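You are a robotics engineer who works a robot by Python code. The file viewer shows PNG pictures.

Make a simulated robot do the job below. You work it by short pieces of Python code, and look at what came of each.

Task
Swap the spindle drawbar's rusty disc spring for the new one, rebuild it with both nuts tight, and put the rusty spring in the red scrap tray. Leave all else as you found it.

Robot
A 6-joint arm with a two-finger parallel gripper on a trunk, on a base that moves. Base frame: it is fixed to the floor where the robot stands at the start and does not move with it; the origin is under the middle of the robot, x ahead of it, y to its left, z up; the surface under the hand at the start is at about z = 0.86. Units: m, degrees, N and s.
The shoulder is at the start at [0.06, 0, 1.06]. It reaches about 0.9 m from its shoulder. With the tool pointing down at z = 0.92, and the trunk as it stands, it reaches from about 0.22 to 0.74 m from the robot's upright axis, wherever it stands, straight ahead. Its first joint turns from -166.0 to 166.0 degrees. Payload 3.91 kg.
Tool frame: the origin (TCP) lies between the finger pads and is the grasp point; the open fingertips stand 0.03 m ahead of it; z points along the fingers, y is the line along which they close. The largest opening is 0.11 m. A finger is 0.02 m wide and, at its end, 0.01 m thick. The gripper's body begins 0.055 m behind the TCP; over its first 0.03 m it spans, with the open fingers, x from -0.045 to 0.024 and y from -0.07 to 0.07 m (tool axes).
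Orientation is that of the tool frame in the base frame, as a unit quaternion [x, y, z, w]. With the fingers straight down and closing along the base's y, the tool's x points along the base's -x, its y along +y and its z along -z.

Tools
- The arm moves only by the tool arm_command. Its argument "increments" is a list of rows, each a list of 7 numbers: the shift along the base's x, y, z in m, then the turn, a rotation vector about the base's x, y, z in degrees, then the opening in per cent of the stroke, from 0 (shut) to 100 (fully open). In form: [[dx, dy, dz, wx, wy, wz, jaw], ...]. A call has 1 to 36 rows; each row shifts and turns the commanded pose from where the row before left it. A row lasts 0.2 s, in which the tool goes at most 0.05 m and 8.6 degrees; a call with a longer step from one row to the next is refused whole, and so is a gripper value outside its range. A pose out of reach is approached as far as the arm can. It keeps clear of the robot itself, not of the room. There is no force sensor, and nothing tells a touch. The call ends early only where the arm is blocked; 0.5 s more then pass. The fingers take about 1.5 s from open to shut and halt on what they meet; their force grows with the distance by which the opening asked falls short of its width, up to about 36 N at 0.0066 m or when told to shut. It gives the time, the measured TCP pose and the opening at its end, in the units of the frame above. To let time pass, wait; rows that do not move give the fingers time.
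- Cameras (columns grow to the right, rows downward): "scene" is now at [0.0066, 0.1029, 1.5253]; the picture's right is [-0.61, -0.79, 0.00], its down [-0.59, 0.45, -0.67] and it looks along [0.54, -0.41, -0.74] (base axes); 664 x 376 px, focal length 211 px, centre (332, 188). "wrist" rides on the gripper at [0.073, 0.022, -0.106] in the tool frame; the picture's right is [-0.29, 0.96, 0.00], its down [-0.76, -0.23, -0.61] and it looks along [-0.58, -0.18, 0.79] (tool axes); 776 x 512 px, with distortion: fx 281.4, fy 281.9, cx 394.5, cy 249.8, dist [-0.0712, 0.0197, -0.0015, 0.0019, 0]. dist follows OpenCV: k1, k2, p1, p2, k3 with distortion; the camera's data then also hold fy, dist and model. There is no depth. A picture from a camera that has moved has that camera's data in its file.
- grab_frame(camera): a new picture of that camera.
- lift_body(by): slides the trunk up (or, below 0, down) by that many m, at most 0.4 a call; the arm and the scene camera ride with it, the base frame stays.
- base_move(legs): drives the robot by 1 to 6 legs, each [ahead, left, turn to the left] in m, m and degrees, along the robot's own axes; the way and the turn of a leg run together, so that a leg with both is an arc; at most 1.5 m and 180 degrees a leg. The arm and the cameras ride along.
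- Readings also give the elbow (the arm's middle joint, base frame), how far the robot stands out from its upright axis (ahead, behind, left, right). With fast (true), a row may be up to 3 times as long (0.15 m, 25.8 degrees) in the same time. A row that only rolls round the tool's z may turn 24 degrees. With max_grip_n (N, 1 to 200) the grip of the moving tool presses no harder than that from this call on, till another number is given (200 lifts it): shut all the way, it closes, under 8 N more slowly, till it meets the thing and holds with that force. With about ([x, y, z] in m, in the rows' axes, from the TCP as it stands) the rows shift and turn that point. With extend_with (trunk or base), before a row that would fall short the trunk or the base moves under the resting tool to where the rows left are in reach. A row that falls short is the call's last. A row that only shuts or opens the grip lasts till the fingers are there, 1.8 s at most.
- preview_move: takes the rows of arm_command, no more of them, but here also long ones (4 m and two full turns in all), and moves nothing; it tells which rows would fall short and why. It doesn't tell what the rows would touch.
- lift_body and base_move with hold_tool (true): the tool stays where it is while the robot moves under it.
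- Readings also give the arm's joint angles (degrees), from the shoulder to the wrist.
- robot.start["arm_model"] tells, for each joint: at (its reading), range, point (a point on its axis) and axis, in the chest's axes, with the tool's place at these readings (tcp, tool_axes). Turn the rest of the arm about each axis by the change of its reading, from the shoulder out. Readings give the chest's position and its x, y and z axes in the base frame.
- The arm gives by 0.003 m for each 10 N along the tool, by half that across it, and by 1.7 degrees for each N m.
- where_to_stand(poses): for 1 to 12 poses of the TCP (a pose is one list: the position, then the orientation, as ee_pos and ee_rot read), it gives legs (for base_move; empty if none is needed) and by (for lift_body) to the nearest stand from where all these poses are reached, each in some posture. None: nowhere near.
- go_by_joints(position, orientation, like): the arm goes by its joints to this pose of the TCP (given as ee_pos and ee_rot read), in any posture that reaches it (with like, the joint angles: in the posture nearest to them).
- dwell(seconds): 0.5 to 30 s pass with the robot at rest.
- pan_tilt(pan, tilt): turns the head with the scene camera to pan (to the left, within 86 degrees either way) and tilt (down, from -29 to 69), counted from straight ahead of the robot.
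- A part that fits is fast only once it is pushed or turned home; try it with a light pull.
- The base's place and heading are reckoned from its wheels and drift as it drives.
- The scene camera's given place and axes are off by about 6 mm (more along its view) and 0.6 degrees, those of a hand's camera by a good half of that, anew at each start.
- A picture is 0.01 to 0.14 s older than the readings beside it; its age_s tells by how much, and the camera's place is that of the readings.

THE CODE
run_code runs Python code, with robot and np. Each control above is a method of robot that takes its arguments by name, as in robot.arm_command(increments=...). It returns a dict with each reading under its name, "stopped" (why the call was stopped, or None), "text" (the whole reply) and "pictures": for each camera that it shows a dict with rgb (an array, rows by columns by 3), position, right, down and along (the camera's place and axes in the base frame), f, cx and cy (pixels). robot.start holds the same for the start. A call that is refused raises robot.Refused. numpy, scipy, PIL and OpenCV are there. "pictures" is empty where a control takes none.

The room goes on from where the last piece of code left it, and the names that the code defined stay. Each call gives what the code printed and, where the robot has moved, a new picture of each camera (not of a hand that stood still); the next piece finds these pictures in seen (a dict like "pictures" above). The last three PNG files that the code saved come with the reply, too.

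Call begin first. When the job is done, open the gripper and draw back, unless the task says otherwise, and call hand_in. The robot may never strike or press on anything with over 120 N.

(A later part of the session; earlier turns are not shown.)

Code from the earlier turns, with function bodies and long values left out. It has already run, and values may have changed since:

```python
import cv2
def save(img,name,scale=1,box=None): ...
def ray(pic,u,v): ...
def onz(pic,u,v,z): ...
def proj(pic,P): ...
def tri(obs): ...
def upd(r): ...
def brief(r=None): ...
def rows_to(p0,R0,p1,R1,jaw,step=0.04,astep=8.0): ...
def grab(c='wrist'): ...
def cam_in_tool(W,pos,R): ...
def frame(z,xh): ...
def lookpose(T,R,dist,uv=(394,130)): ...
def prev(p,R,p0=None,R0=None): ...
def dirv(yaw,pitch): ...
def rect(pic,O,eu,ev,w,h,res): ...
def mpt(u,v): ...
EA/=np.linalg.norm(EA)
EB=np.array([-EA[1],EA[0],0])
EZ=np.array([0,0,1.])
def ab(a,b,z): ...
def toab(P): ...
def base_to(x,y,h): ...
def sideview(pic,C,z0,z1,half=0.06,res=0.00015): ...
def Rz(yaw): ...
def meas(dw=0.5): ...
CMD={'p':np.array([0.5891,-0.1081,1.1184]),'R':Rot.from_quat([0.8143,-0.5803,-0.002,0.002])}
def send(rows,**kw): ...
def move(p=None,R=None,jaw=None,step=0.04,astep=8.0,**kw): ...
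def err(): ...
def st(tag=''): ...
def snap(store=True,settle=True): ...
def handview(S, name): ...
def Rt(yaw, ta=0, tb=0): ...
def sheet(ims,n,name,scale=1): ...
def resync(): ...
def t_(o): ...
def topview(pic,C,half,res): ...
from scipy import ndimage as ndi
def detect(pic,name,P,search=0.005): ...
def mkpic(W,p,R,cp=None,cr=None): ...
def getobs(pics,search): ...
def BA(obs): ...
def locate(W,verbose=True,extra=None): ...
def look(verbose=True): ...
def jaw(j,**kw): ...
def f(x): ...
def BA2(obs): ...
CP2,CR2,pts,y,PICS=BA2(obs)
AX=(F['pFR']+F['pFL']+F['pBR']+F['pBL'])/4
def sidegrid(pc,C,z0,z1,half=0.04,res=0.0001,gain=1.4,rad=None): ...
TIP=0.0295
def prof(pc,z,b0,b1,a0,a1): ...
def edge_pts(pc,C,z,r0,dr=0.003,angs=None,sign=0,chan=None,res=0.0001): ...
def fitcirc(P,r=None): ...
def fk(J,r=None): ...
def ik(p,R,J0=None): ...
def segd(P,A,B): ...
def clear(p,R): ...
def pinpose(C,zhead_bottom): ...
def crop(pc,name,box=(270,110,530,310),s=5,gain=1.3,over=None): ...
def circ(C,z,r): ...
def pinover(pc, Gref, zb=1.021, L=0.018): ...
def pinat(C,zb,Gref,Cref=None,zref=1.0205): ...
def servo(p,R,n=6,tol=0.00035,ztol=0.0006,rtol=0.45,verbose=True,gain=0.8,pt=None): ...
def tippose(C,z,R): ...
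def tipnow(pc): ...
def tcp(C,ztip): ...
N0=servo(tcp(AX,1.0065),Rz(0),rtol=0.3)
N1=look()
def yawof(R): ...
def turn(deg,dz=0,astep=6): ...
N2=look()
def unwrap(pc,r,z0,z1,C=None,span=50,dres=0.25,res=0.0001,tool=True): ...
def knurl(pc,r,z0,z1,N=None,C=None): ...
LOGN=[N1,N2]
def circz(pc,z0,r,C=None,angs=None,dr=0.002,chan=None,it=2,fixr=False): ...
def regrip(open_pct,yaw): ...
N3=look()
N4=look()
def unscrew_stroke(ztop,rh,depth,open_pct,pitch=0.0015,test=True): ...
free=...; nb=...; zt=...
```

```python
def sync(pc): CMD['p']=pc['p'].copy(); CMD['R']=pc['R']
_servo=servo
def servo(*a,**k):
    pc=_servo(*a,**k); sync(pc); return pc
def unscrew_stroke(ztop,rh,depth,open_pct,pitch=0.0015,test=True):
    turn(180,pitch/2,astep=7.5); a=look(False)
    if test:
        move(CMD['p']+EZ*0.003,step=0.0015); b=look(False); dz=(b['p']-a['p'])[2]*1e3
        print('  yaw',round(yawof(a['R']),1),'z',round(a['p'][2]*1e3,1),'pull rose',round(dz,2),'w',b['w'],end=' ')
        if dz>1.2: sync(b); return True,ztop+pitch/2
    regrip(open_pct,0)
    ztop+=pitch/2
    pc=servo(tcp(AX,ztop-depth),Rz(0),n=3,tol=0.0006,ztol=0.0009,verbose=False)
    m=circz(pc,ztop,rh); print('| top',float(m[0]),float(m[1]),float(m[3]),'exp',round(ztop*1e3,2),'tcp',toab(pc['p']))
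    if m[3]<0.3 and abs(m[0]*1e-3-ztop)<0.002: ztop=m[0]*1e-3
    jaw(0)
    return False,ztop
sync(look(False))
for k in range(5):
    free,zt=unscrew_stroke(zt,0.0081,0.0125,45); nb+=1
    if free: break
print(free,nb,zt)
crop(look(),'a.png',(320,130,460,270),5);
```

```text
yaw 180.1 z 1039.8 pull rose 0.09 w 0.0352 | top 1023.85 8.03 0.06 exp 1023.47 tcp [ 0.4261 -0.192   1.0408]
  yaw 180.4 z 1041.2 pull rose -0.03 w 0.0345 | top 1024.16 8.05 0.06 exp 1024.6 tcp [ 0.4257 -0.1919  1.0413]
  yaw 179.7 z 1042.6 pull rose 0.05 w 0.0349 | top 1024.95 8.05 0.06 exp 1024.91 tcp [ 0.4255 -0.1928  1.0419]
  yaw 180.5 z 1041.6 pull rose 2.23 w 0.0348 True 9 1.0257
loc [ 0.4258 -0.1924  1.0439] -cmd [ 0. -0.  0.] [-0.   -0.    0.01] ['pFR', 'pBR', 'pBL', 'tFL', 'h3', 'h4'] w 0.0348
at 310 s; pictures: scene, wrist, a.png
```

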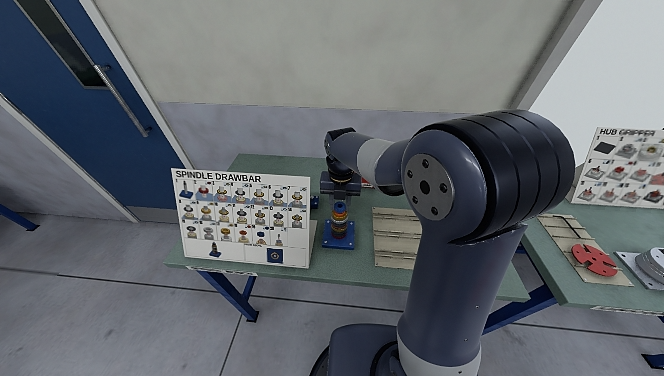

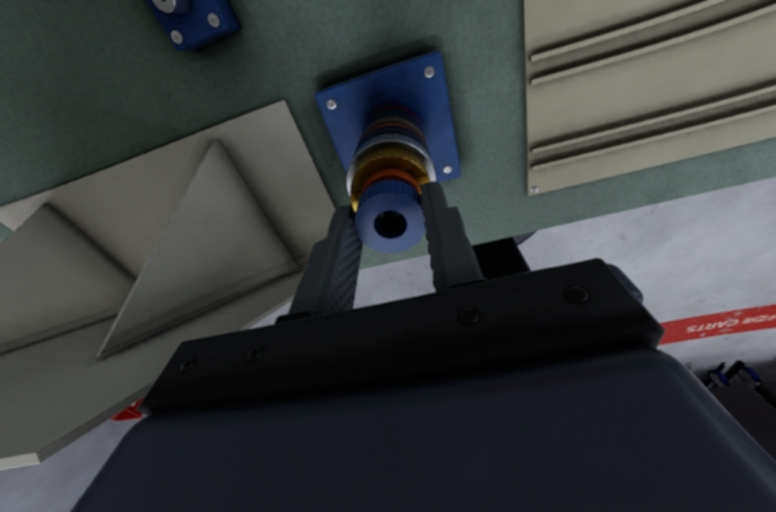

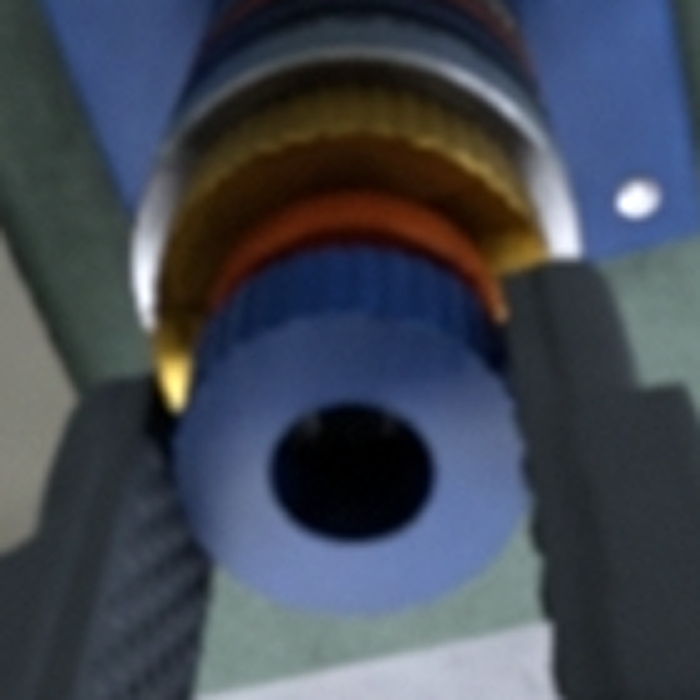

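```python
move(CMD['p']+EZ*0.012,step=0.003); a=look()
move(CMD['p']+EZ*0.03,step=0.015)
RAIL=0.871
SLOT={'blue':ab(0.5254,-0.355,0),'orange':ab(0.5254,-0.41,0),'brass':ab(0.5254,-0.47,0),'cap':ab(0.5254,-0.54,0),'rusty':ab(0.5254,-0.612,0),
 's15':ab(0.3654,-0.36,0),'s14':ab(0.3654,-0.43,0),'s13':ab(0.3654,-0.50,0),'s12':ab(0.3654,-0.57,0),'new':ab(0.4467,-0.6027,0)}
move(None,Rz(90)); b=look()
def inhand(pc,ztool,r,dr=0.002,angs=None,it=2,chan=None,fixr=False):
    """centre (tool frame, mm) of a circle of the held part in the plane z=ztool of the tool"""
    C=pc['p']+pc['R'].apply([0,0,ztool]); z=C[2]
    for i in range(it):
        A=None if angs is None else yawof(pc['R'])+np.array(angs)
        _,P,s=edge_pts(pc,C,z,r,dr,A,chan=chan); x,res=fitcirc(P,r if fixr else None); C=ab(x[0],x[1],z); dr=min(dr,0.0015)
    return np.round(pc['R'].inv().apply(C-pc['p'])*1e3,2),round(float(x[2]*1e3),2),round(float(res),2)
print(inhand(b,0.0165,0.0081))
move(tcp(SLOT['blue'],1.05)); move(tcp(SLOT['blue'],0.885),step=0.03)
pc=servo(tcp(SLOT['blue'],0.878),Rz(90),n=2,tol=0.0008,ztol=0.001); print(inhand(pc,0.0165,0.0081))
sheet([crop(g,None,(320,120,460,270),4) for g in (a,b,pc)],3,'a.png')
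```

```text
loc [ 0.4244 -0.193   1.057 ] -cmd [-1.5 -0.7  1.1] [-0.16  0.47 -0.27] ['pFR', 'pBR', 'pBL', 'tFL', 'h3', 'h4'] w 0.0348
loc [ 0.4257 -0.192   1.0866] -cmd [-0.1  0.4  0.8] [ 0.61  0.16 -0.2 ] ['pFR', 'pFL', 'pBR', 'tBL', 'h2'] w 0.0348
(array([-0.39,  0.45, 16.51]), 8.19, 0.1)
  servo 1 first [-0.8 -1.  -7.7] last [ 0.8 -0.1 -0.1] rot [-0.11 -0.19  0.15] n 0
(array([-0.54,  0.34, 16.5 ]), 8.05, 0.14)
at 321 s; pictures: scene, wrist, a.png
```

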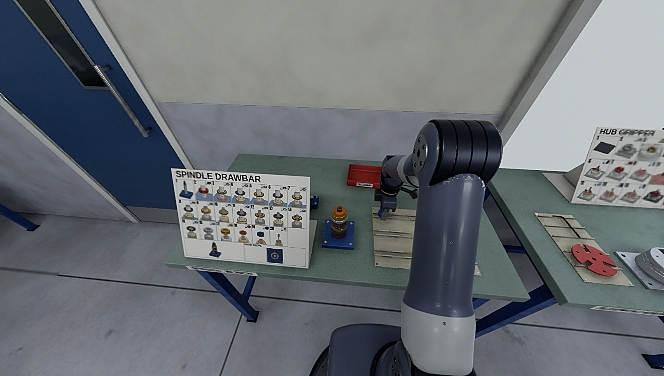

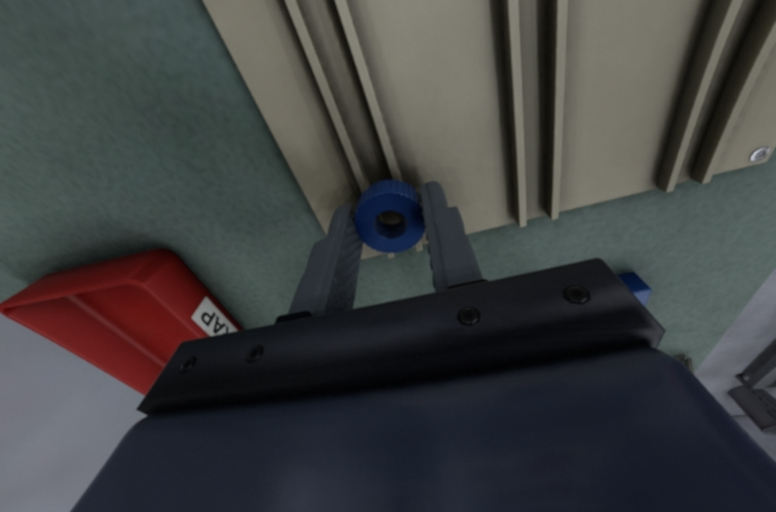

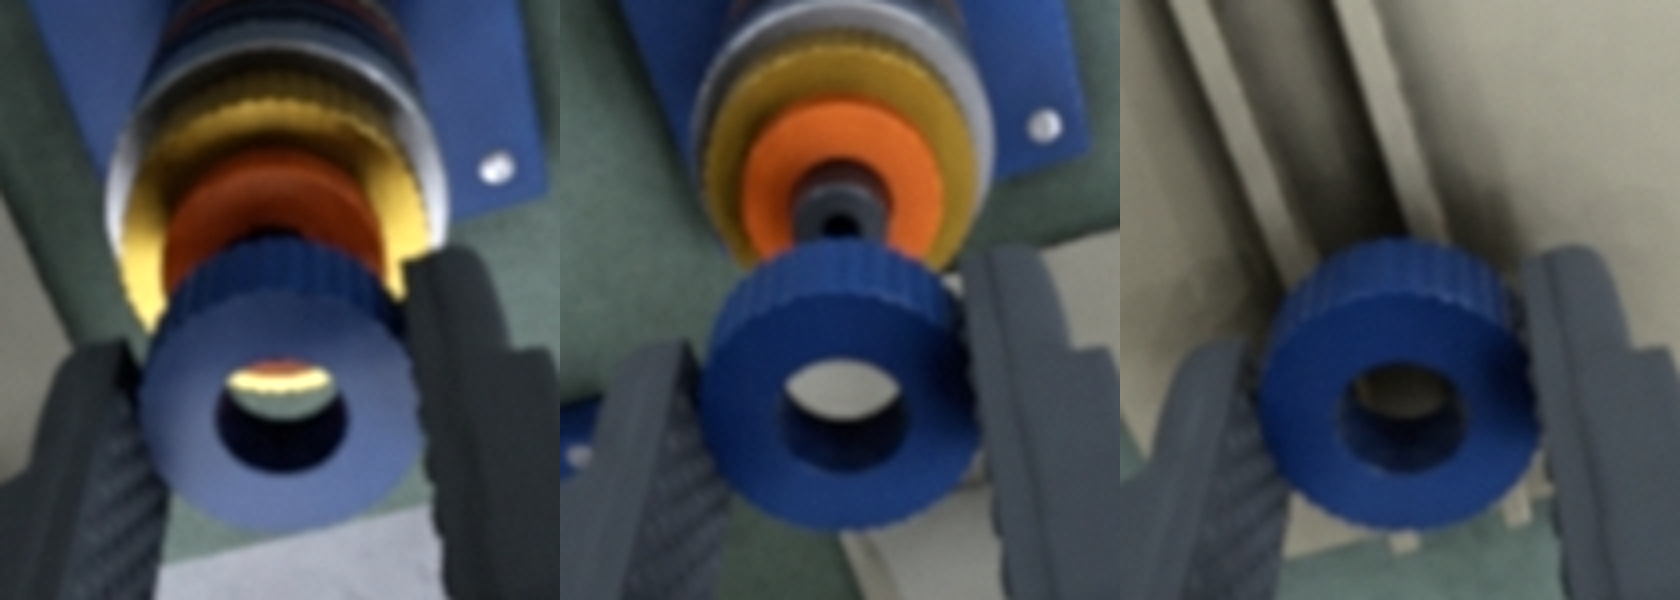

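```python
for k,dz in enumerate((0.003,0.0015,0.0015,0.0015)):
    move(CMD['p']-EZ*dz,step=0.002); pc=look(False); print(round(CMD['p'][2]*1e3,1),round(pc['p'][2]*1e3,1),round(pc['tp'][2]*1e3,1),round(pc['cp'][2]*1e3,1),proj(pc,ab(0.4454,-0.32,0.871)),inhand(pc,0.0165,0.0081))
jaw(45); a=look(); move(CMD['p']+EZ*0.04,step=0.02); b=look()
def ontray(pc,C,z,r,dr=0.003,it=3,angs=None,chan=None,fixr=False):
    for i in range(it):
        A=None if angs is None else yawof(pc['R'])+np.array(angs)
        _,P,s=edge_pts(pc,C,z,r,dr,A,chan=chan); x,res=fitcirc(P,r if fixr else None); C=ab(x[0],x[1],0); dr=min(dr,0.0015)
    return C,round(float(x[2]*1e3),2),round(float(res),2)
for g in (a,b):
    C,r_,res=ontray(g,SLOT['blue'],0.885,0.0081); print(toab(C),r_,res)
sheet([crop(g,None,(320,120,460,270),4) for g in (a,b)],2,'a.png')
```

```text
904.6 905.1 905.2 905.0 [[539.3023 224.8545]] (array([-0.57,  0.32, 16.5 ]), 8.04, 0.09)
903.1 903.1 902.2 904.1 [[540.3866 225.3515]] (array([-0.53,  0.26, 16.5 ]), 8.03, 0.08)
901.6 902.7 902.0 903.3 [[540.7194 226.2908]] (array([-0.55,  0.24, 16.5 ]), 8.07, 0.07)
900.1 902.4 901.5 903.3 [[542.089 226.106]] (array([-0.52,  0.22, 16.5 ]), 8.03, 0.07)
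loc [ 0.5245 -0.3567  0.9006] -cmd [-0.3 -1.7  0.5] [ 0.05 -0.12  0.06] [] w 0.0498
loc [ 0.5242 -0.3551  0.94  ] -cmd [-0.5 -0.1 -0.1] [ 0.03 -0.17  0.04] ['tFL'] w 0.0498
[ 0.5248 -0.3549  0.    ] 8.16 0.06
[ 0.5242 -0.3545  0.    ] 8.07 0.06
at 328 s; pictures: scene, wrist, a.png
```

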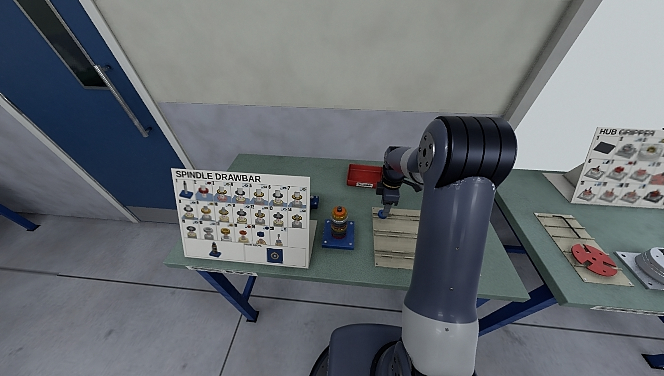

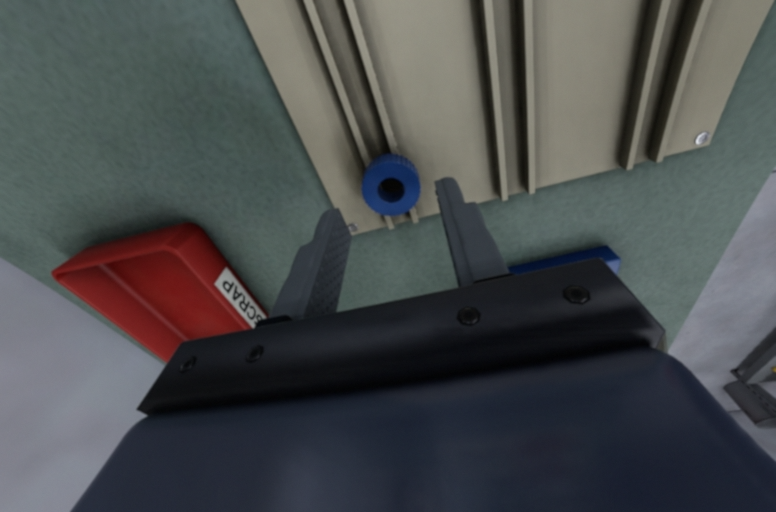

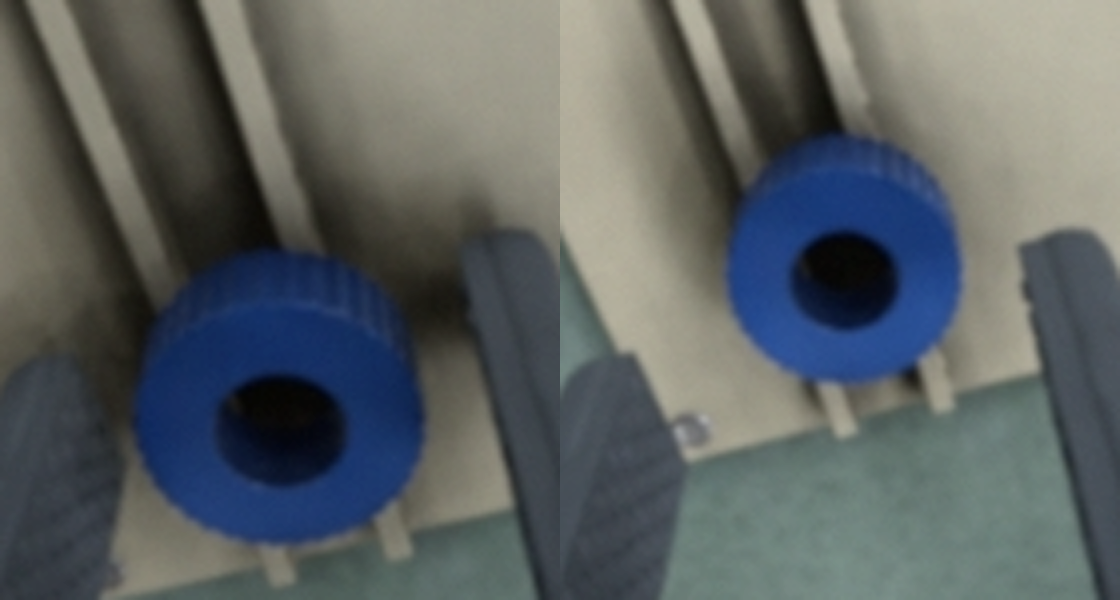

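```python
RAIL=0.872; SLOT['blue']=ab(0.5245,-0.3547,0)
ZS=1.05
def to_spindle(open_pct=None,yaw=90,ztip=1.03):
    if CMD['p'][2]<ZS+TIP-0.002: move(np.r_[CMD['p'][:2],ZS+TIP])
    move(tcp(AX,ZS),Rz(yaw),jaw=open_pct); pc=look(False); sync(pc)
    move(tcp(AX,ztip),Rz(yaw),step=0.02)
def around(ztip,open_pct,yaw=90,ztol=0.0006,tol=0.0005):
    to_spindle(open_pct,yaw,max(ztip+0.008,1.02)); 
    if ztip+0.008<1.02:
        pc=look(False); sync(pc); move(tcp(AX,ztip+0.008),Rz(yaw),step=0.015)
    pre=look(False); sync(pre)
    move(tcp(AX,ztip),Rz(yaw),step=0.004)
    return pre,servo(tcp(AX,ztip),Rz(yaw),n=6,tol=tol,ztol=ztol)
pre,pc=around(0.9985,45)
print('shaft hole',circz(pc,1.016,0.003,dr=0.0012),'orange hole',circz(pc,1.005,0.008,angs=np.arange(110,250,4)))
sheet([crop(g,None,(330,150,450,290),6) for g in (pre,pc)],2,'a.png')
```

```text
servo 1 first [ 1.  -0.9  0. ] last [0.  0.4 0.2] rot [-0.01 -0.01  0.12] n 3
shaft hole (np.float64(1015.52), np.float64(3.1), np.float64(-0.12), np.float64(0.12)) orange hole (np.float64(1005.56), np.float64(8.82), np.float64(-0.4), np.float64(0.04))
at 336 s; pictures: scene, wrist, a.png
```

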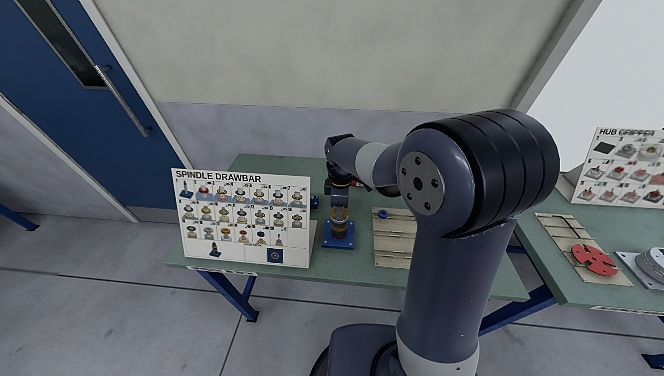

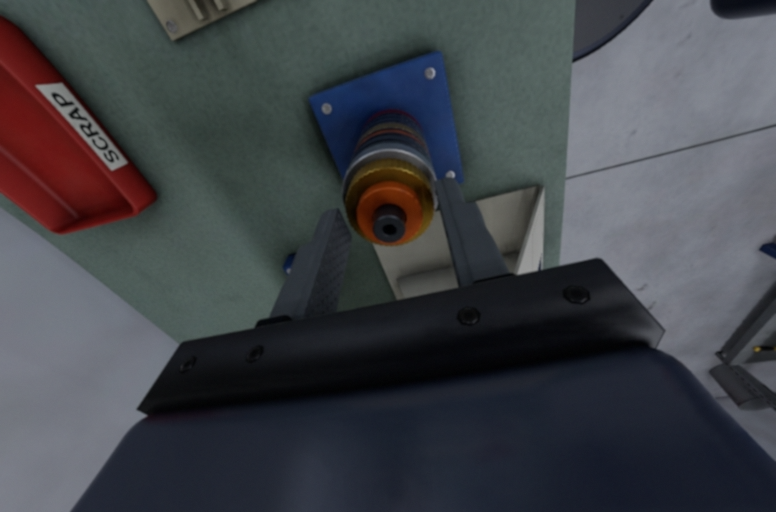

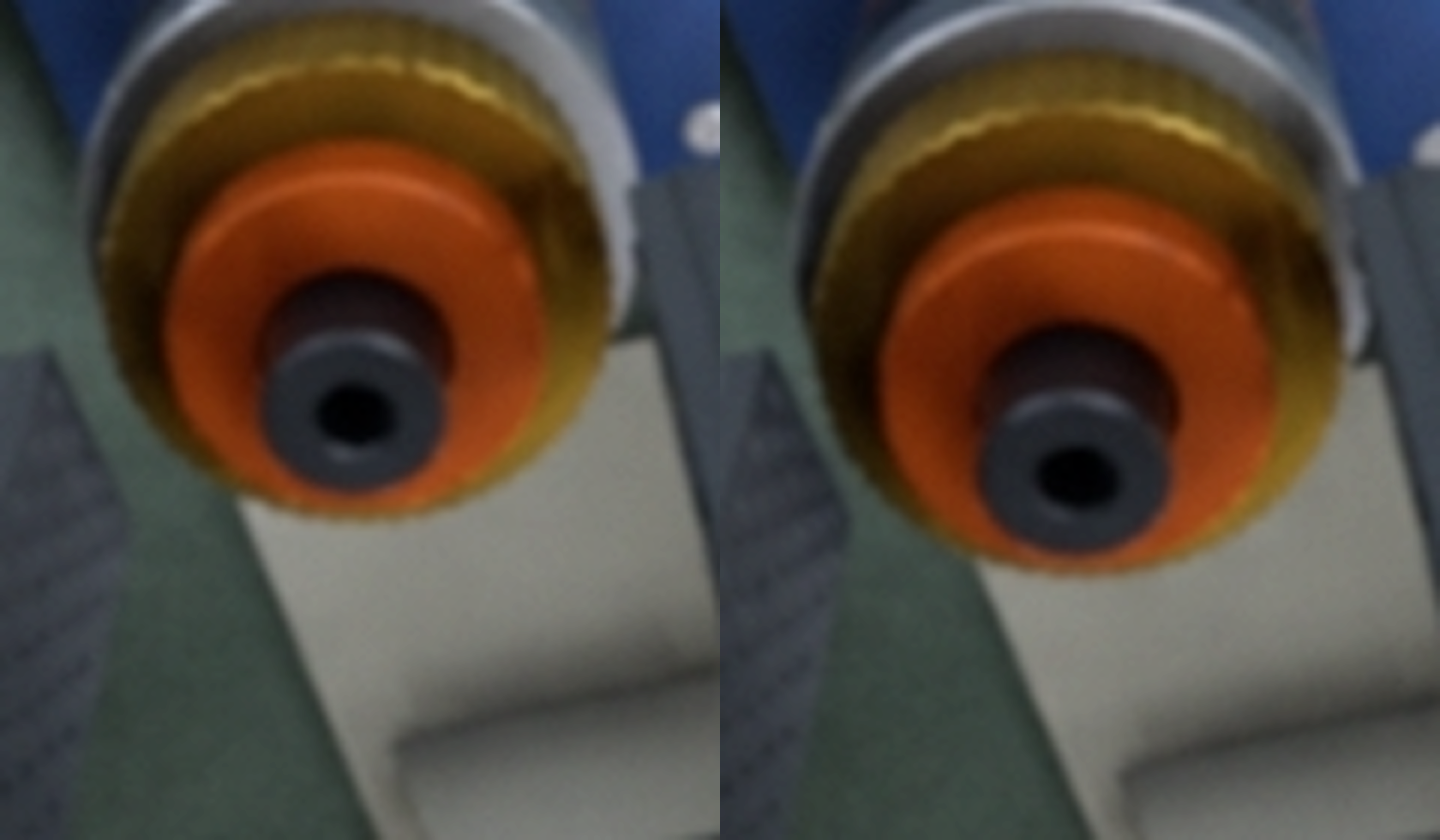

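```python
INFO={}
def lift_off(name,zbot,ztop,rh,force=25,zclear=1.022):
    jaw(0,max_grip_n=force); g=look(); sync(g)
    zt_tool=g['p'][2]-ztop; zb_tool=g['p'][2]-zbot
    INFO[name]=dict(zt=zt_tool,zb=zb_tool,rh=rh,g=g)
    pics=[g]
    move(CMD['p']+EZ*0.004,step=0.002); pc=look(False); print(' rose',round((pc['p']-g['p'])[2]*1e3,1),np.round(toab(pc['p']-AX)[:2]*1e3,1),'w',pc['w']); pics.append(pc)
    if (pc['p']-g['p'])[2]<0.002: print('NOT FREE'); return pics,False
    while pc['p'][2]-zb_tool<zclear:
        sync(pc); tgt=np.r_[g['p'][:2],min(pc['p'][2]+0.012,zclear+zb_tool+0.002)]
        tgt[:2]=pc['p'][:2]+0.7*(tgt[:2]-pc['p'][:2])
        z0=pc['p'][2]; move(tgt,step=0.003); pc=look(False); print(' z',round(pc['p'][2]*1e3,1),'of',round(tgt[2]*1e3,1),np.round(toab(pc['p']-AX)[:2]*1e3,1),'w',pc['w'])
        if pc['p'][2]<tgt[2]-0.0028: print('SHORT'); pics.append(pc); return pics,False
    sync(pc); move(tcp(AX,ZS+0.005),step=0.02); pc=look(False); sync(pc); pics.append(pc)
    print(' in hand',inhand(pc,zt_tool,rh))
    return pics,True
def lay(name,open_pct,ztop_rel=None):
    I=INFO[name]; C=SLOT[name]; R=Rz(90)
    move(np.r_[C[:2],ZS+TIP],R)
    move(np.r_[C[:2],RAIL+I['zb']+0.03],R,step=0.035); pc=look(False); sync(pc)
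    pc=servo(np.r_[C[:2],RAIL+I['zb']+0.006],R,n=3,tol=0.001,ztol=0.0012); print(' in hand',inhand(pc,I['zt'],I['rh']))
    move(np.r_[CMD['p'][:2],RAIL+I['zb']-0.0005],step=0.002); a=look(False); print(' down at',round((a['p'][2]-I['zb'])*1e3,1))
    jaw(open_pct); move(CMD['p']+EZ*0.035,step=0.015); b=look(False); sync(b)
    C2,r_,res=ontray(b,C,RAIL+I['zb']-I['zt'],I['rh']); print(' lies at',toab(C2),r_,res); 
    if res<0.3: SLOT[name]=C2
    return [a,b]
pics,ok=lift_off('orange',0.997,1.005,0.0087)
if ok: pics+=lay('orange',45)
sheet([crop(g,None,(320,130,460,290),3.5) for g in pics],3,'a.png')
```

```text
loc [ 0.4258 -0.1925  1.0284] -cmd [0.2 0.  0.6] [-0.26 -0.19 -0.06] ['pFR', 'pFL', 'pBR', 'tBL', 'h2'] w 0.0325
 rose 3.5 [0.3 0.1] w 0.0325
 z 1045.2 of 1044.0 [ 0.3 -0.5] w 0.0325
 z 1054.6 of 1055.4 [ 0.4 -0.8] w 0.0325
 in hand (array([-0.83,  0.21, 23.43]), 8.34, 0.16)
  servo 2 first [ -0.1   1.6 -23.8] last [-0.3 -0.6  0.3] rot [0.12 0.02 0.16] n 1
 in hand (array([-1.08,  0.24, 23.43]), 8.32, 0.15)
 down at 871.4
 lies at [ 0.5257 -0.4088  0.    ] 8.08 0.08
at 355 s; pictures: scene, wrist, a.png
```

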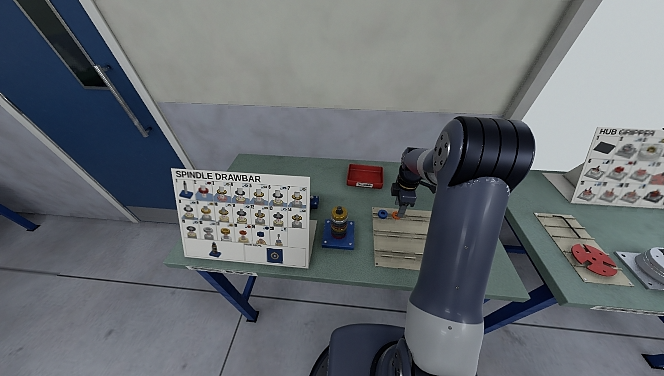

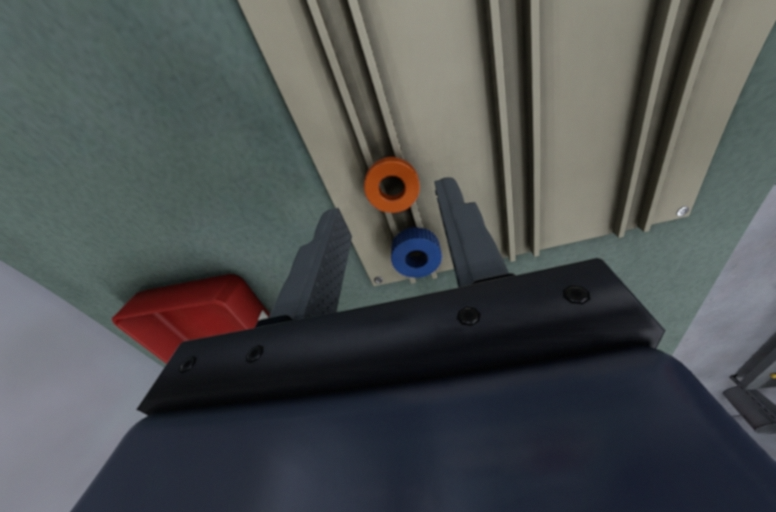

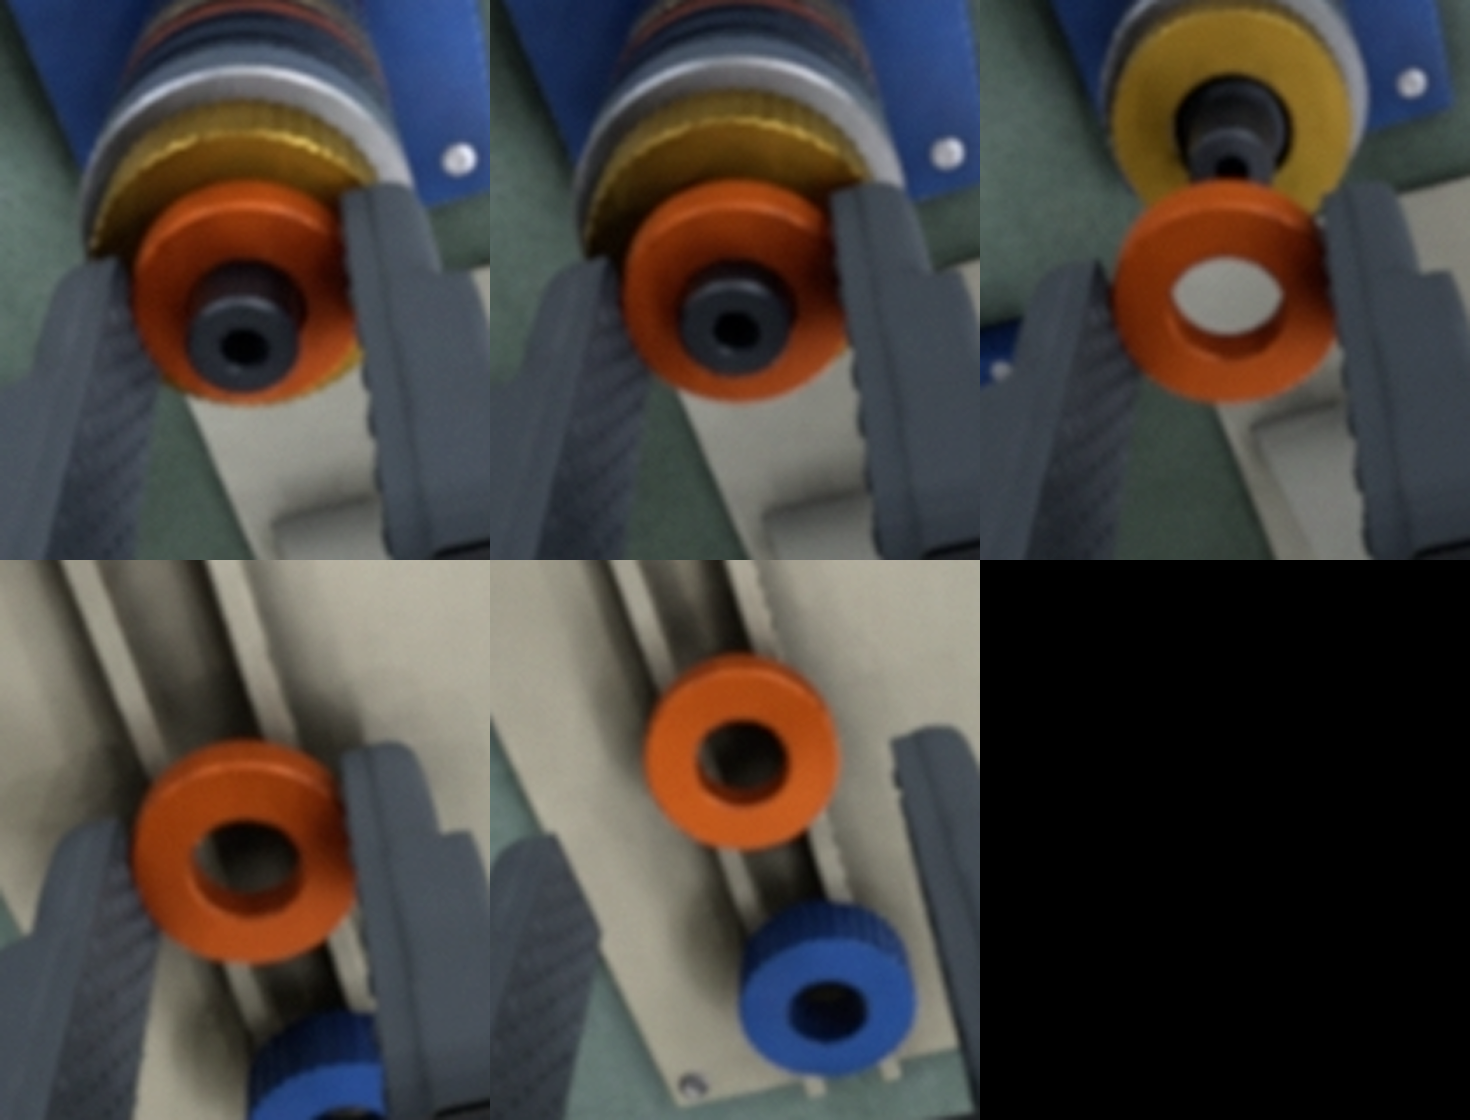

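```python
INFO['orange']['rh']=0.0082
pre,B0=around(0.9845,56,yaw=0)
print('brass hole',circz(B0,0.997,0.012,angs=np.arange(90,271,4)),circz(pre,0.997,0.012,angs=np.arange(90,271,4)))
jaw(0,max_grip_n=200); B1=look()
BL_=[B1]
for d in (4,4,4,8):
    turn(d,0,astep=4); g=look(); BL_.append(g)
for g in BL_: print(round(yawof(g['R']),2),knurl(g,0.024,0.986,0.995,48))
sheet([crop(g,None,(320,140,460,290),5) for g in (B0,B1)],2,'a.png')
```

```text
servo 0 first [ 0.1  0.  -0.4] last [ 0.1  0.  -0.4] rot [ 0.05 -0.16  0.28] n 5
brass hole (np.float64(997.05), np.float64(12.12), np.float64(0.22), np.float64(0.03)) (np.float64(996.63), np.float64(11.99), np.float64(0.16), np.float64(0.05))
loc [ 0.4261 -0.1921  1.0139] -cmd [ 0.5 -0.  -0.5] [-0.02 -0.01  0.51] ['pFR', 'pFL', 'tFL', 'h3', 'h4'] w 0.0471
loc [ 0.4263 -0.1921  1.0139] -cmd [ 0.7  0.  -0.5] [-0.02  0.05 -0.23] ['pFR', 'pFL', 'tFL', 'h2', 'h3', 'h4'] w 0.0471
loc [ 0.4261 -0.192   1.0139] -cmd [ 0.5  0.1 -0.5] [-0.04 -0.04 -0.22] ['pFR', 'pFL', 'tFL', 'h3', 'h4'] w 0.0471
loc [ 0.4263 -0.192   1.0139] -cmd [ 0.6  0.1 -0.5] [-0.02  0.03 -0.23] ['pFR', 'pFL', 'tFL', 'h3'] w 0.0471
loc [ 0.4264 -0.1918  1.0141] -cmd [ 0.8  0.3 -0.3] [-0.09  0.08  0.29] ['pFR', 'pFL', 'tBL', 'h3'] w 0.0471
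0.24 (np.int64(48), np.float64(-2.82), np.float64(0.013))
3.49 (np.int64(48), np.float64(-3.14), np.float64(0.0117))
7.51 (np.int64(48), np.float64(-3.15), np.float64(0.0096))
11.5 (np.int64(48), np.float64(-3.32), np.float64(0.0093))
20.02 (np.int64(48), np.float64(3.25), np.float64(0.0081))
at 369 s; pictures: scene, wrist, a.png
```

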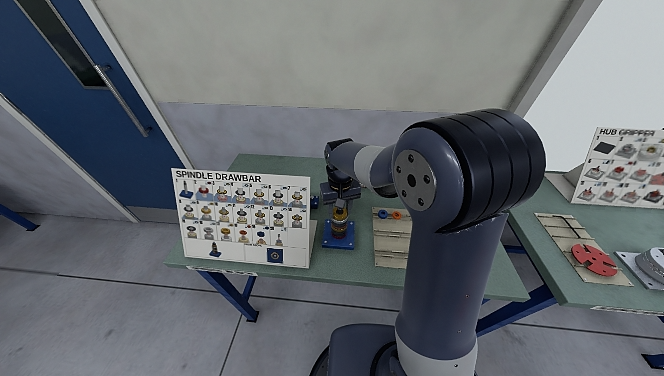

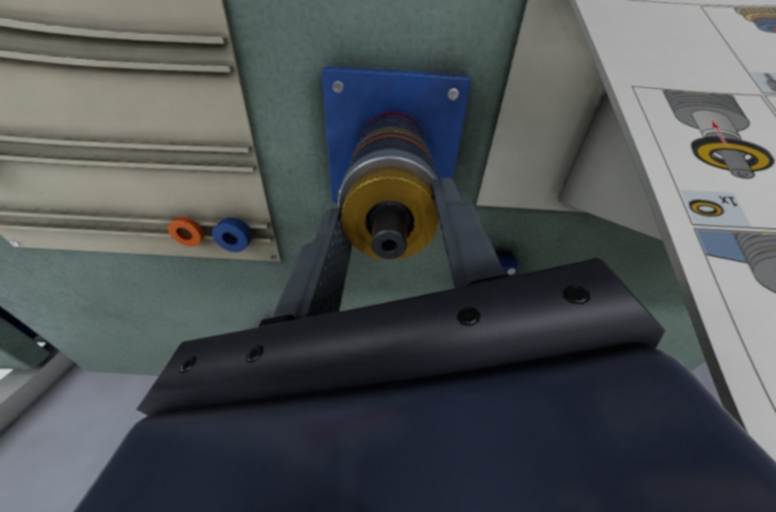

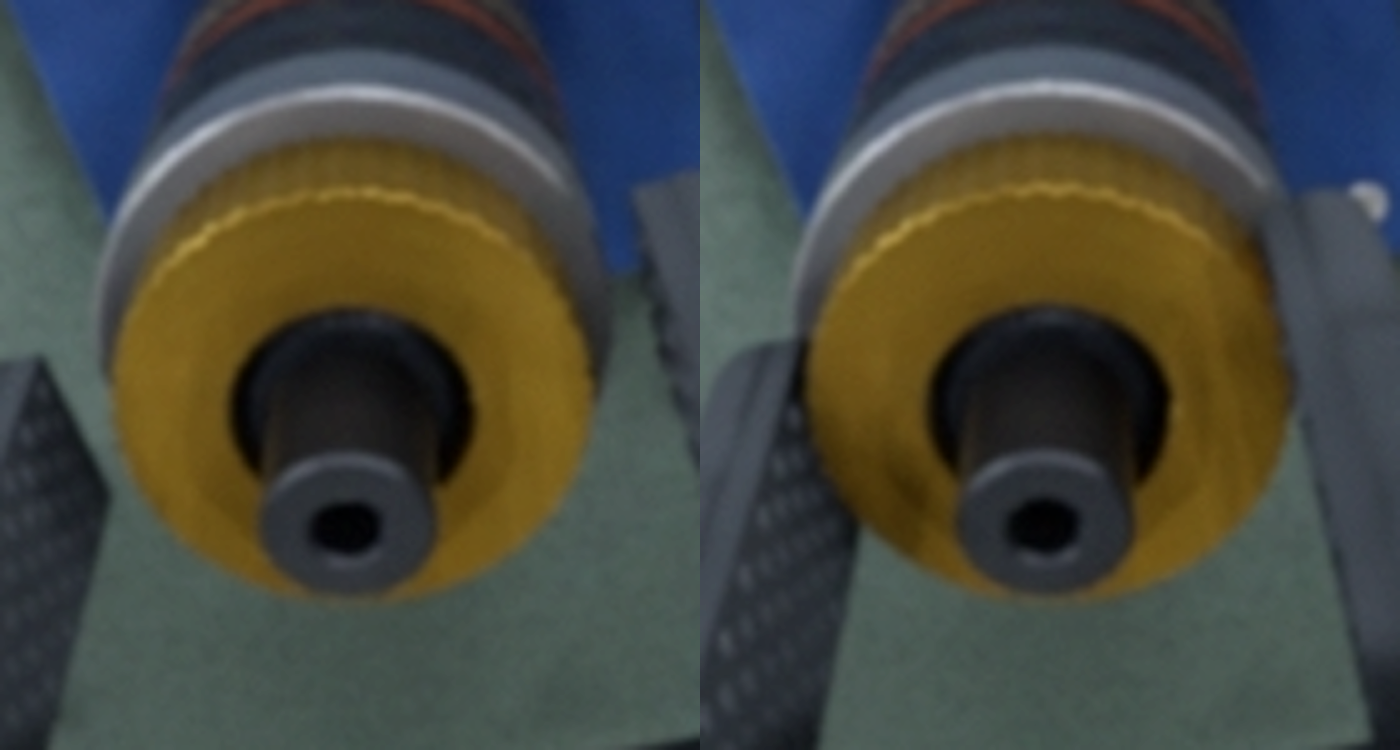

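```python
def unscrew_stroke(ztop,rh,depth,open_pct,pitch=0.0015,test=True,angs=None):
    d=180-yawof(CMD['R'])
    turn(d,pitch*d/360,astep=7.5); a=look(False)
    if test:
        move(CMD['p']+EZ*0.003,step=0.0015); b=look(False); dz=(b['p']-a['p'])[2]*1e3
        print('  yaw',round(yawof(a['R']),1),'z',round(a['p'][2]*1e3,1),'pull rose',round(dz,2),'w',b['w'],end=' ')
        if dz>1.2: sync(b); return True,ztop+pitch/2
    regrip(open_pct,0)
    ztop+=pitch/2
    pc=servo(tcp(AX,ztop-depth),Rz(0),n=3,tol=0.0006,ztol=0.0009,verbose=False)
    m=circz(pc,ztop,rh,angs=angs); print('| top',float(m[0]),float(m[1]),float(m[3]),'exp',round(ztop*1e3,2),'tcp',toab(pc['p']))
    if m[3]<0.3 and abs(m[0]*1e-3-ztop)<0.002: ztop=m[0]*1e-3
    jaw(0)
    return False,ztop
zt=0.997; nb=0
for k in range(4):
    free,zt=unscrew_stroke(zt,0.012,0.0125,56,test=k>1,angs=np.arange(80,281,4)); nb+=1
    if free: break
print(free,nb,zt)
crop(look(),'a.png',(320,130,460,290),5);
```

```text
| top 997.82 12.07 0.06 exp 997.75 tcp [ 0.4262 -0.1918  1.0146]
| top 998.2 12.06 0.05 exp 998.57 tcp [ 0.4257 -0.1921  1.0151]
  yaw 179.8 z 1015.6 pull rose 0.07 w 0.0471 | top 999.03 12.12 0.03 exp 998.95 tcp [ 0.4258 -0.1921  1.0157]
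  yaw 180.4 z 1017.3 pull rose 0.02 w 0.0468 | top 1000.1 12.1 0.05 exp 999.78 tcp [ 0.4257 -0.1919  1.0164]
False 4 1.0001
loc [ 0.4263 -0.192   1.0158] -cmd [ 0.6 -0.1 -0.6] [-0.09  0.02 -0.37] ['pFR', 'pFL', 'tFL', 'h3', 'h4'] w 0.047
at 419 s; pictures: scene, wrist, a.png
```

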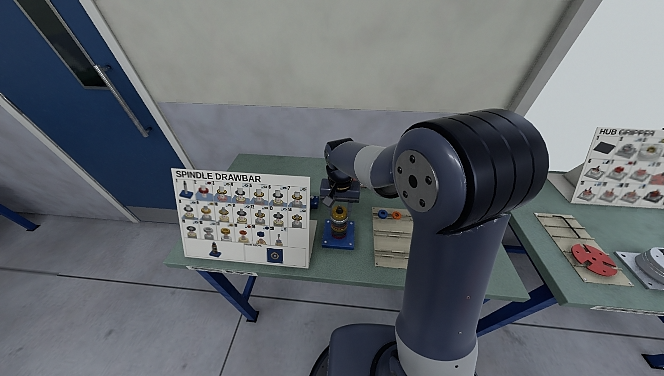

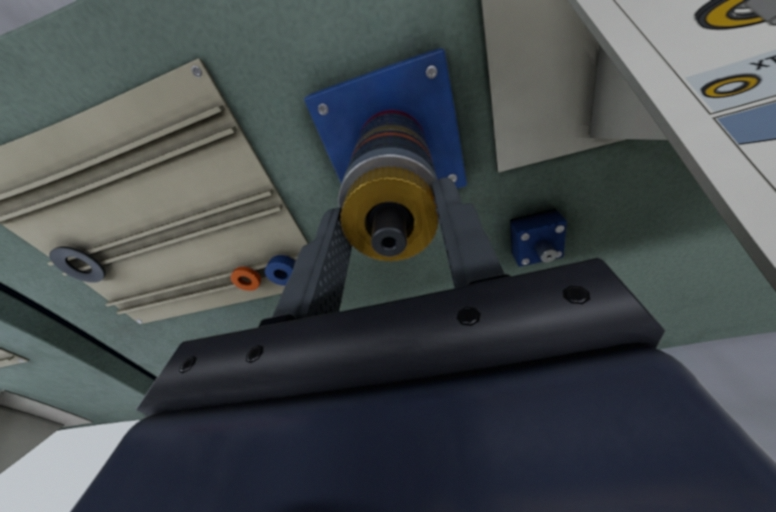

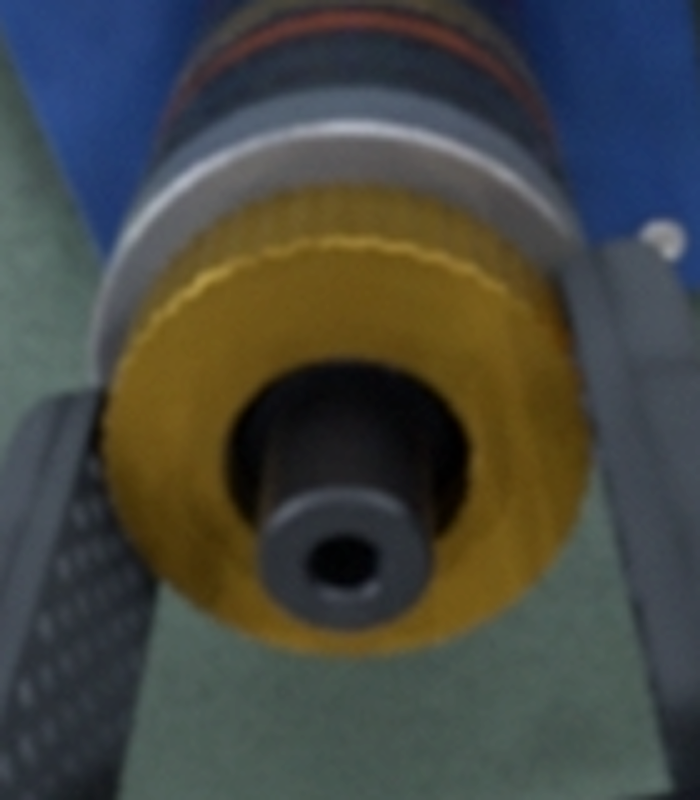

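```python
for k in range(7):
    free,zt=unscrew_stroke(zt,0.012,0.0125,56,angs=np.arange(80,281,4)); nb+=1
    if free: break
print(free,nb,zt)
g=look(); print(circz(g,zt+0.002,0.012,angs=np.arange(80,281,4)))
crop(g,'a.png',(320,130,460,290),5);
```

```text
yaw 180.0 z 1016.7 pull rose 0.01 w 0.047 | top 1001.14 12.11 0.05 exp 1000.85 tcp [ 0.4256 -0.192   1.0185]
  yaw 180.4 z 1019.0 pull rose -0.04 w 0.0469 | top 1002.08 12.11 0.06 exp 1001.89 tcp [ 0.425  -0.1924  1.0188]
  yaw 180.3 z 1020.0 pull rose 0.03 w 0.0472 | top 1003.02 12.1 0.05 exp 1002.83 tcp [ 0.426  -0.1918  1.0189]
  yaw 180.4 z 1020.3 pull rose 0.78 w 0.0471 | top 1002.59 12.15 0.05 exp 1003.77 tcp [ 0.4259 -0.1924  1.0208]
  yaw 180.1 z 1021.5 pull rose 2.04 w 0.0468 True 9 1.0033400000000001
loc [ 0.4255 -0.1923  1.0236] -cmd [0. 0. 0.] [-0.01  0.01 -0.  ] ['pBR', 'pBL', 'tFL', 'h3', 'h4'] w 0.0468
(np.float64(1005.25), np.float64(12.1), np.float64(0.34), np.float64(0.05))
at 480 s; pictures: scene, wrist, a.png
```

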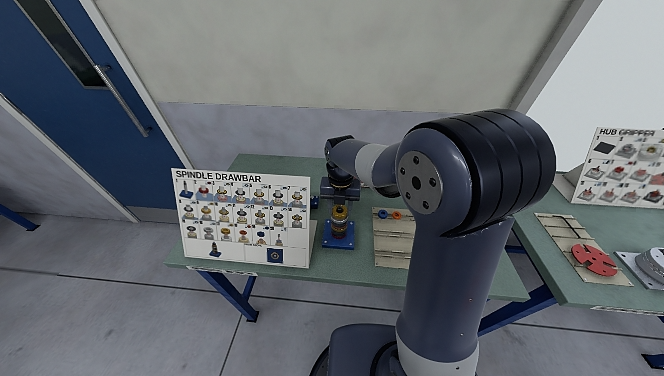

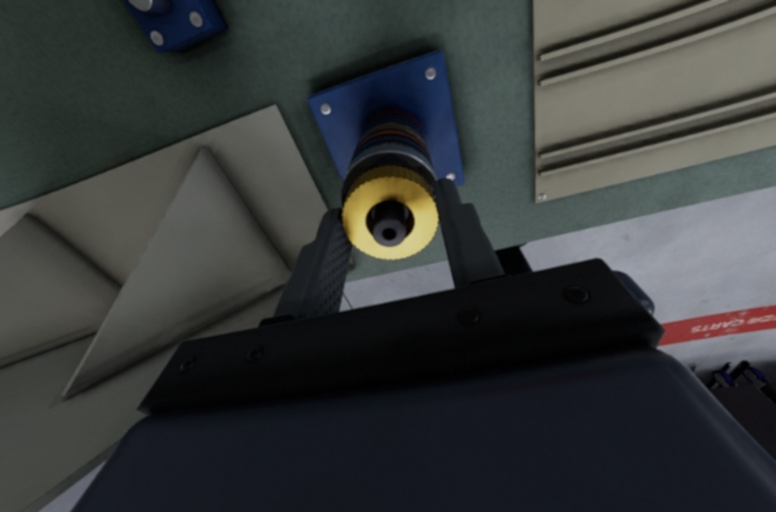

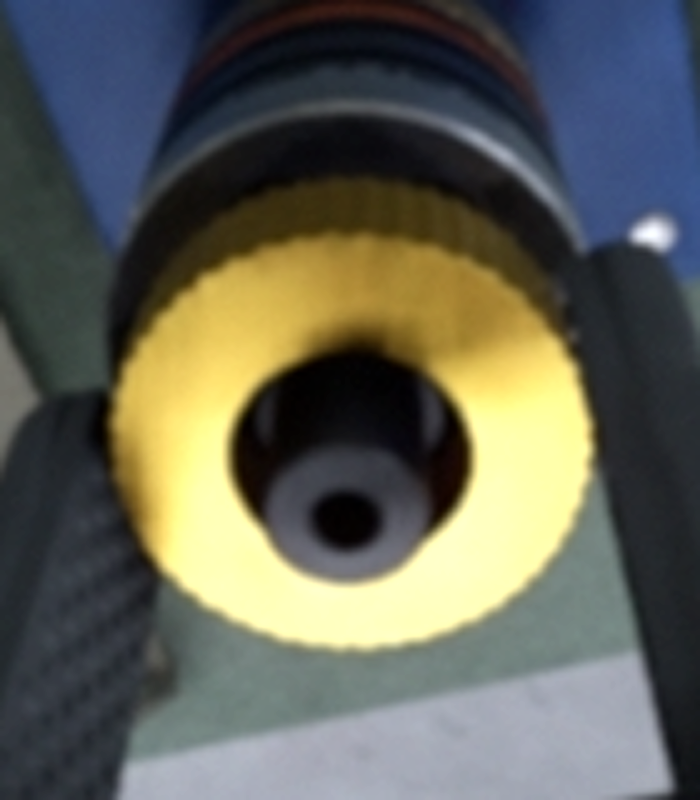

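```python
INFO['brass']=dict(zt=0.018,zb=0.032,rh=0.012)
for k in range(3):
    tgt=np.r_[CMD['p'][:2]+0.7*(AX[:2]-CMD['p'][:2]),CMD['p'][2]+(0.008 if k==0 else 0.012)]; move(tgt,step=0.003); pc=look(False); print(round((pc['p'][2]-tgt[2])*1e3,1),np.round(toab(pc['p']-AX)[:2]*1e3,1)); sync(pc)
move(tcp(AX,ZS+0.005),step=0.02); move(None,Rz(90)); a=look(); sync(a); print(inhand(a,0.018,0.012))
pics=[a]+lay('brass',56)
sheet([crop(g,None,(320,110,460,290),3.5) for g in pics],3,'a.png')
```

```text
1.0 [-0.1  0.4]
0.1 [-0.1 -0. ]
-1.0 [-0.1  0. ]
loc [ 0.4262 -0.1916  1.0847] -cmd [0.6 0.5 0.2] [0.05 0.11 0.05] ['pFR', 'pFL', 'pBR', 'tBL', 'h2'] w 0.0468
(array([ 0.46,  0.4 , 18.  ]), 12.13, 0.13)
  servo 2 first [ -1.2   0.4 -25.6] last [ 0.3 -0.7  0.6] rot [-0.11 -0.02 -0.1 ] n 1
 in hand (array([ 0.23,  0.41, 18.  ]), 11.95, 0.12)
 down at 871.5
 lies at [ 0.5236 -0.4706  0.    ] 11.9 0.1
at 500 s; pictures: scene, wrist, a.png
```

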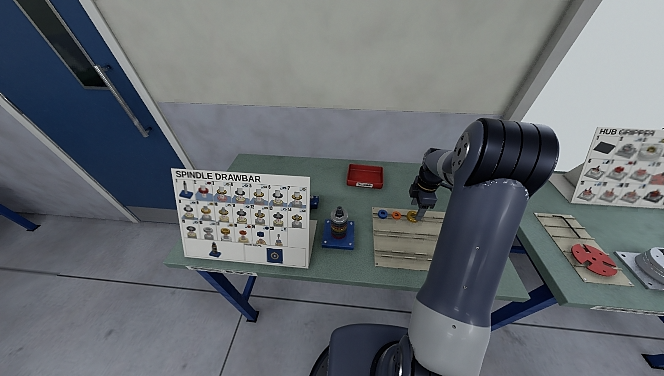

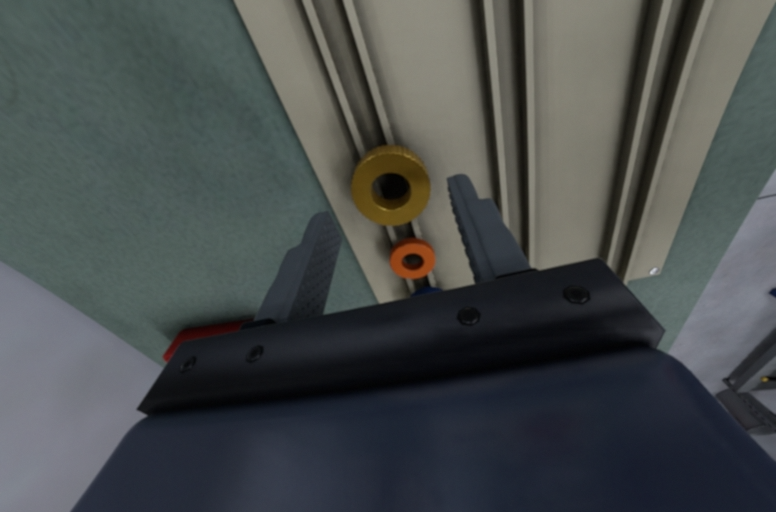

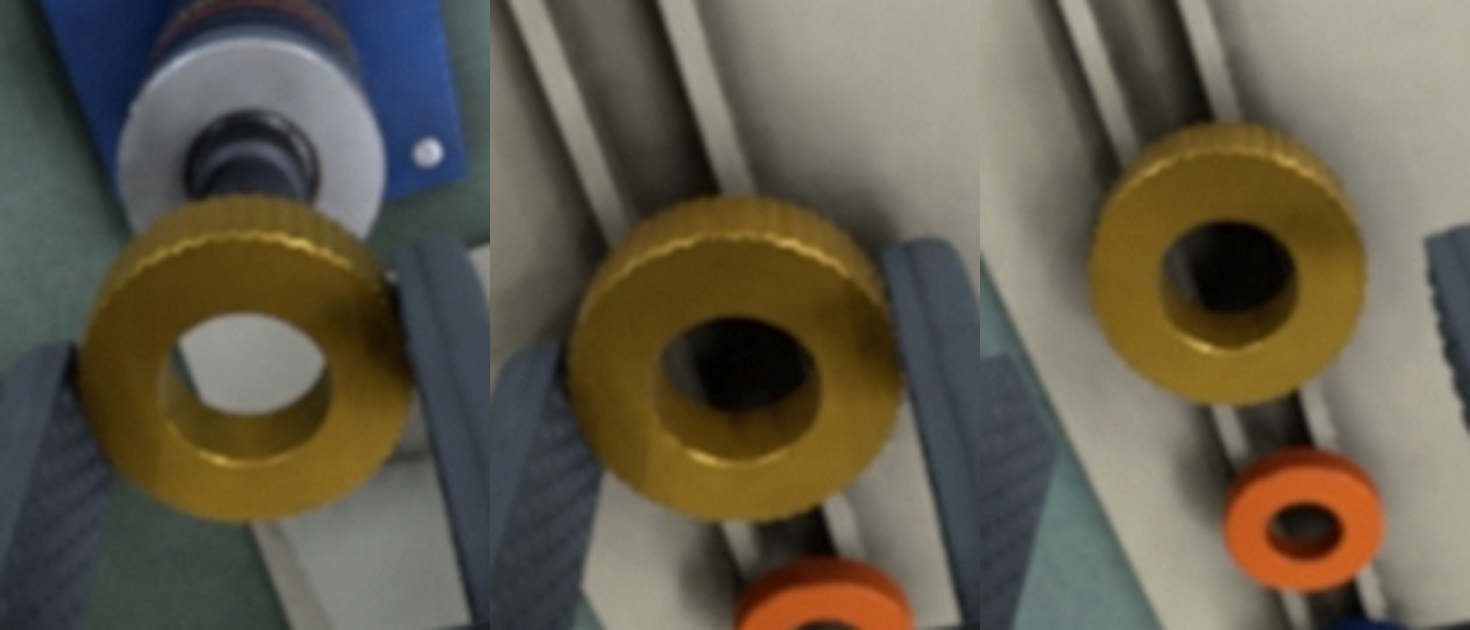

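```python
def sideshot(zs=(0.985,)):
    R=Rt(90,50,0); out=[]
    if CMD['p'][2]<1.05: move(np.r_[CMD['p'][:2],1.05])
    for i,z in enumerate(zs):
        camp=AX+ab(-0.024,-0.175,z); p=camp-R.apply(CP2)
        if i==0:
            q=p+ab(0,-0.08,0); q[2]=max(1.05,q[2]); move(q,R,jaw=100); move(p+ab(0,-0.04,0))
        move(p,R); pc=look(); sync(pc); out.append(pc)
    move(CMD['p']+ab(0,-0.06,0.02)); move(ab(0.43,-0.30,ZS+TIP),Rz(90))
    return out
sv=sideshot((1.0,0.965))
save(sidegrid(sv[0],AX,0.945,1.025),'a.png'); save(sidegrid(sv[1],AX,0.925,0.99,rad=0.028),'b.png')
```

```text
loc [ 0.4257 -0.2434  0.9899] -cmd [-0.1  0.8  0.9] [-0.13  0.25 -0.28] ['pFL', 'pBR'] w 0.11
loc [ 0.4246 -0.245   0.9535] -cmd [-1.2 -0.9 -0.5] [-0.11 -0.29 -0.14] ['pFR', 'pBR'] w 0.11
at 509 s; pictures: scene, wrist, a.png, b.png
```

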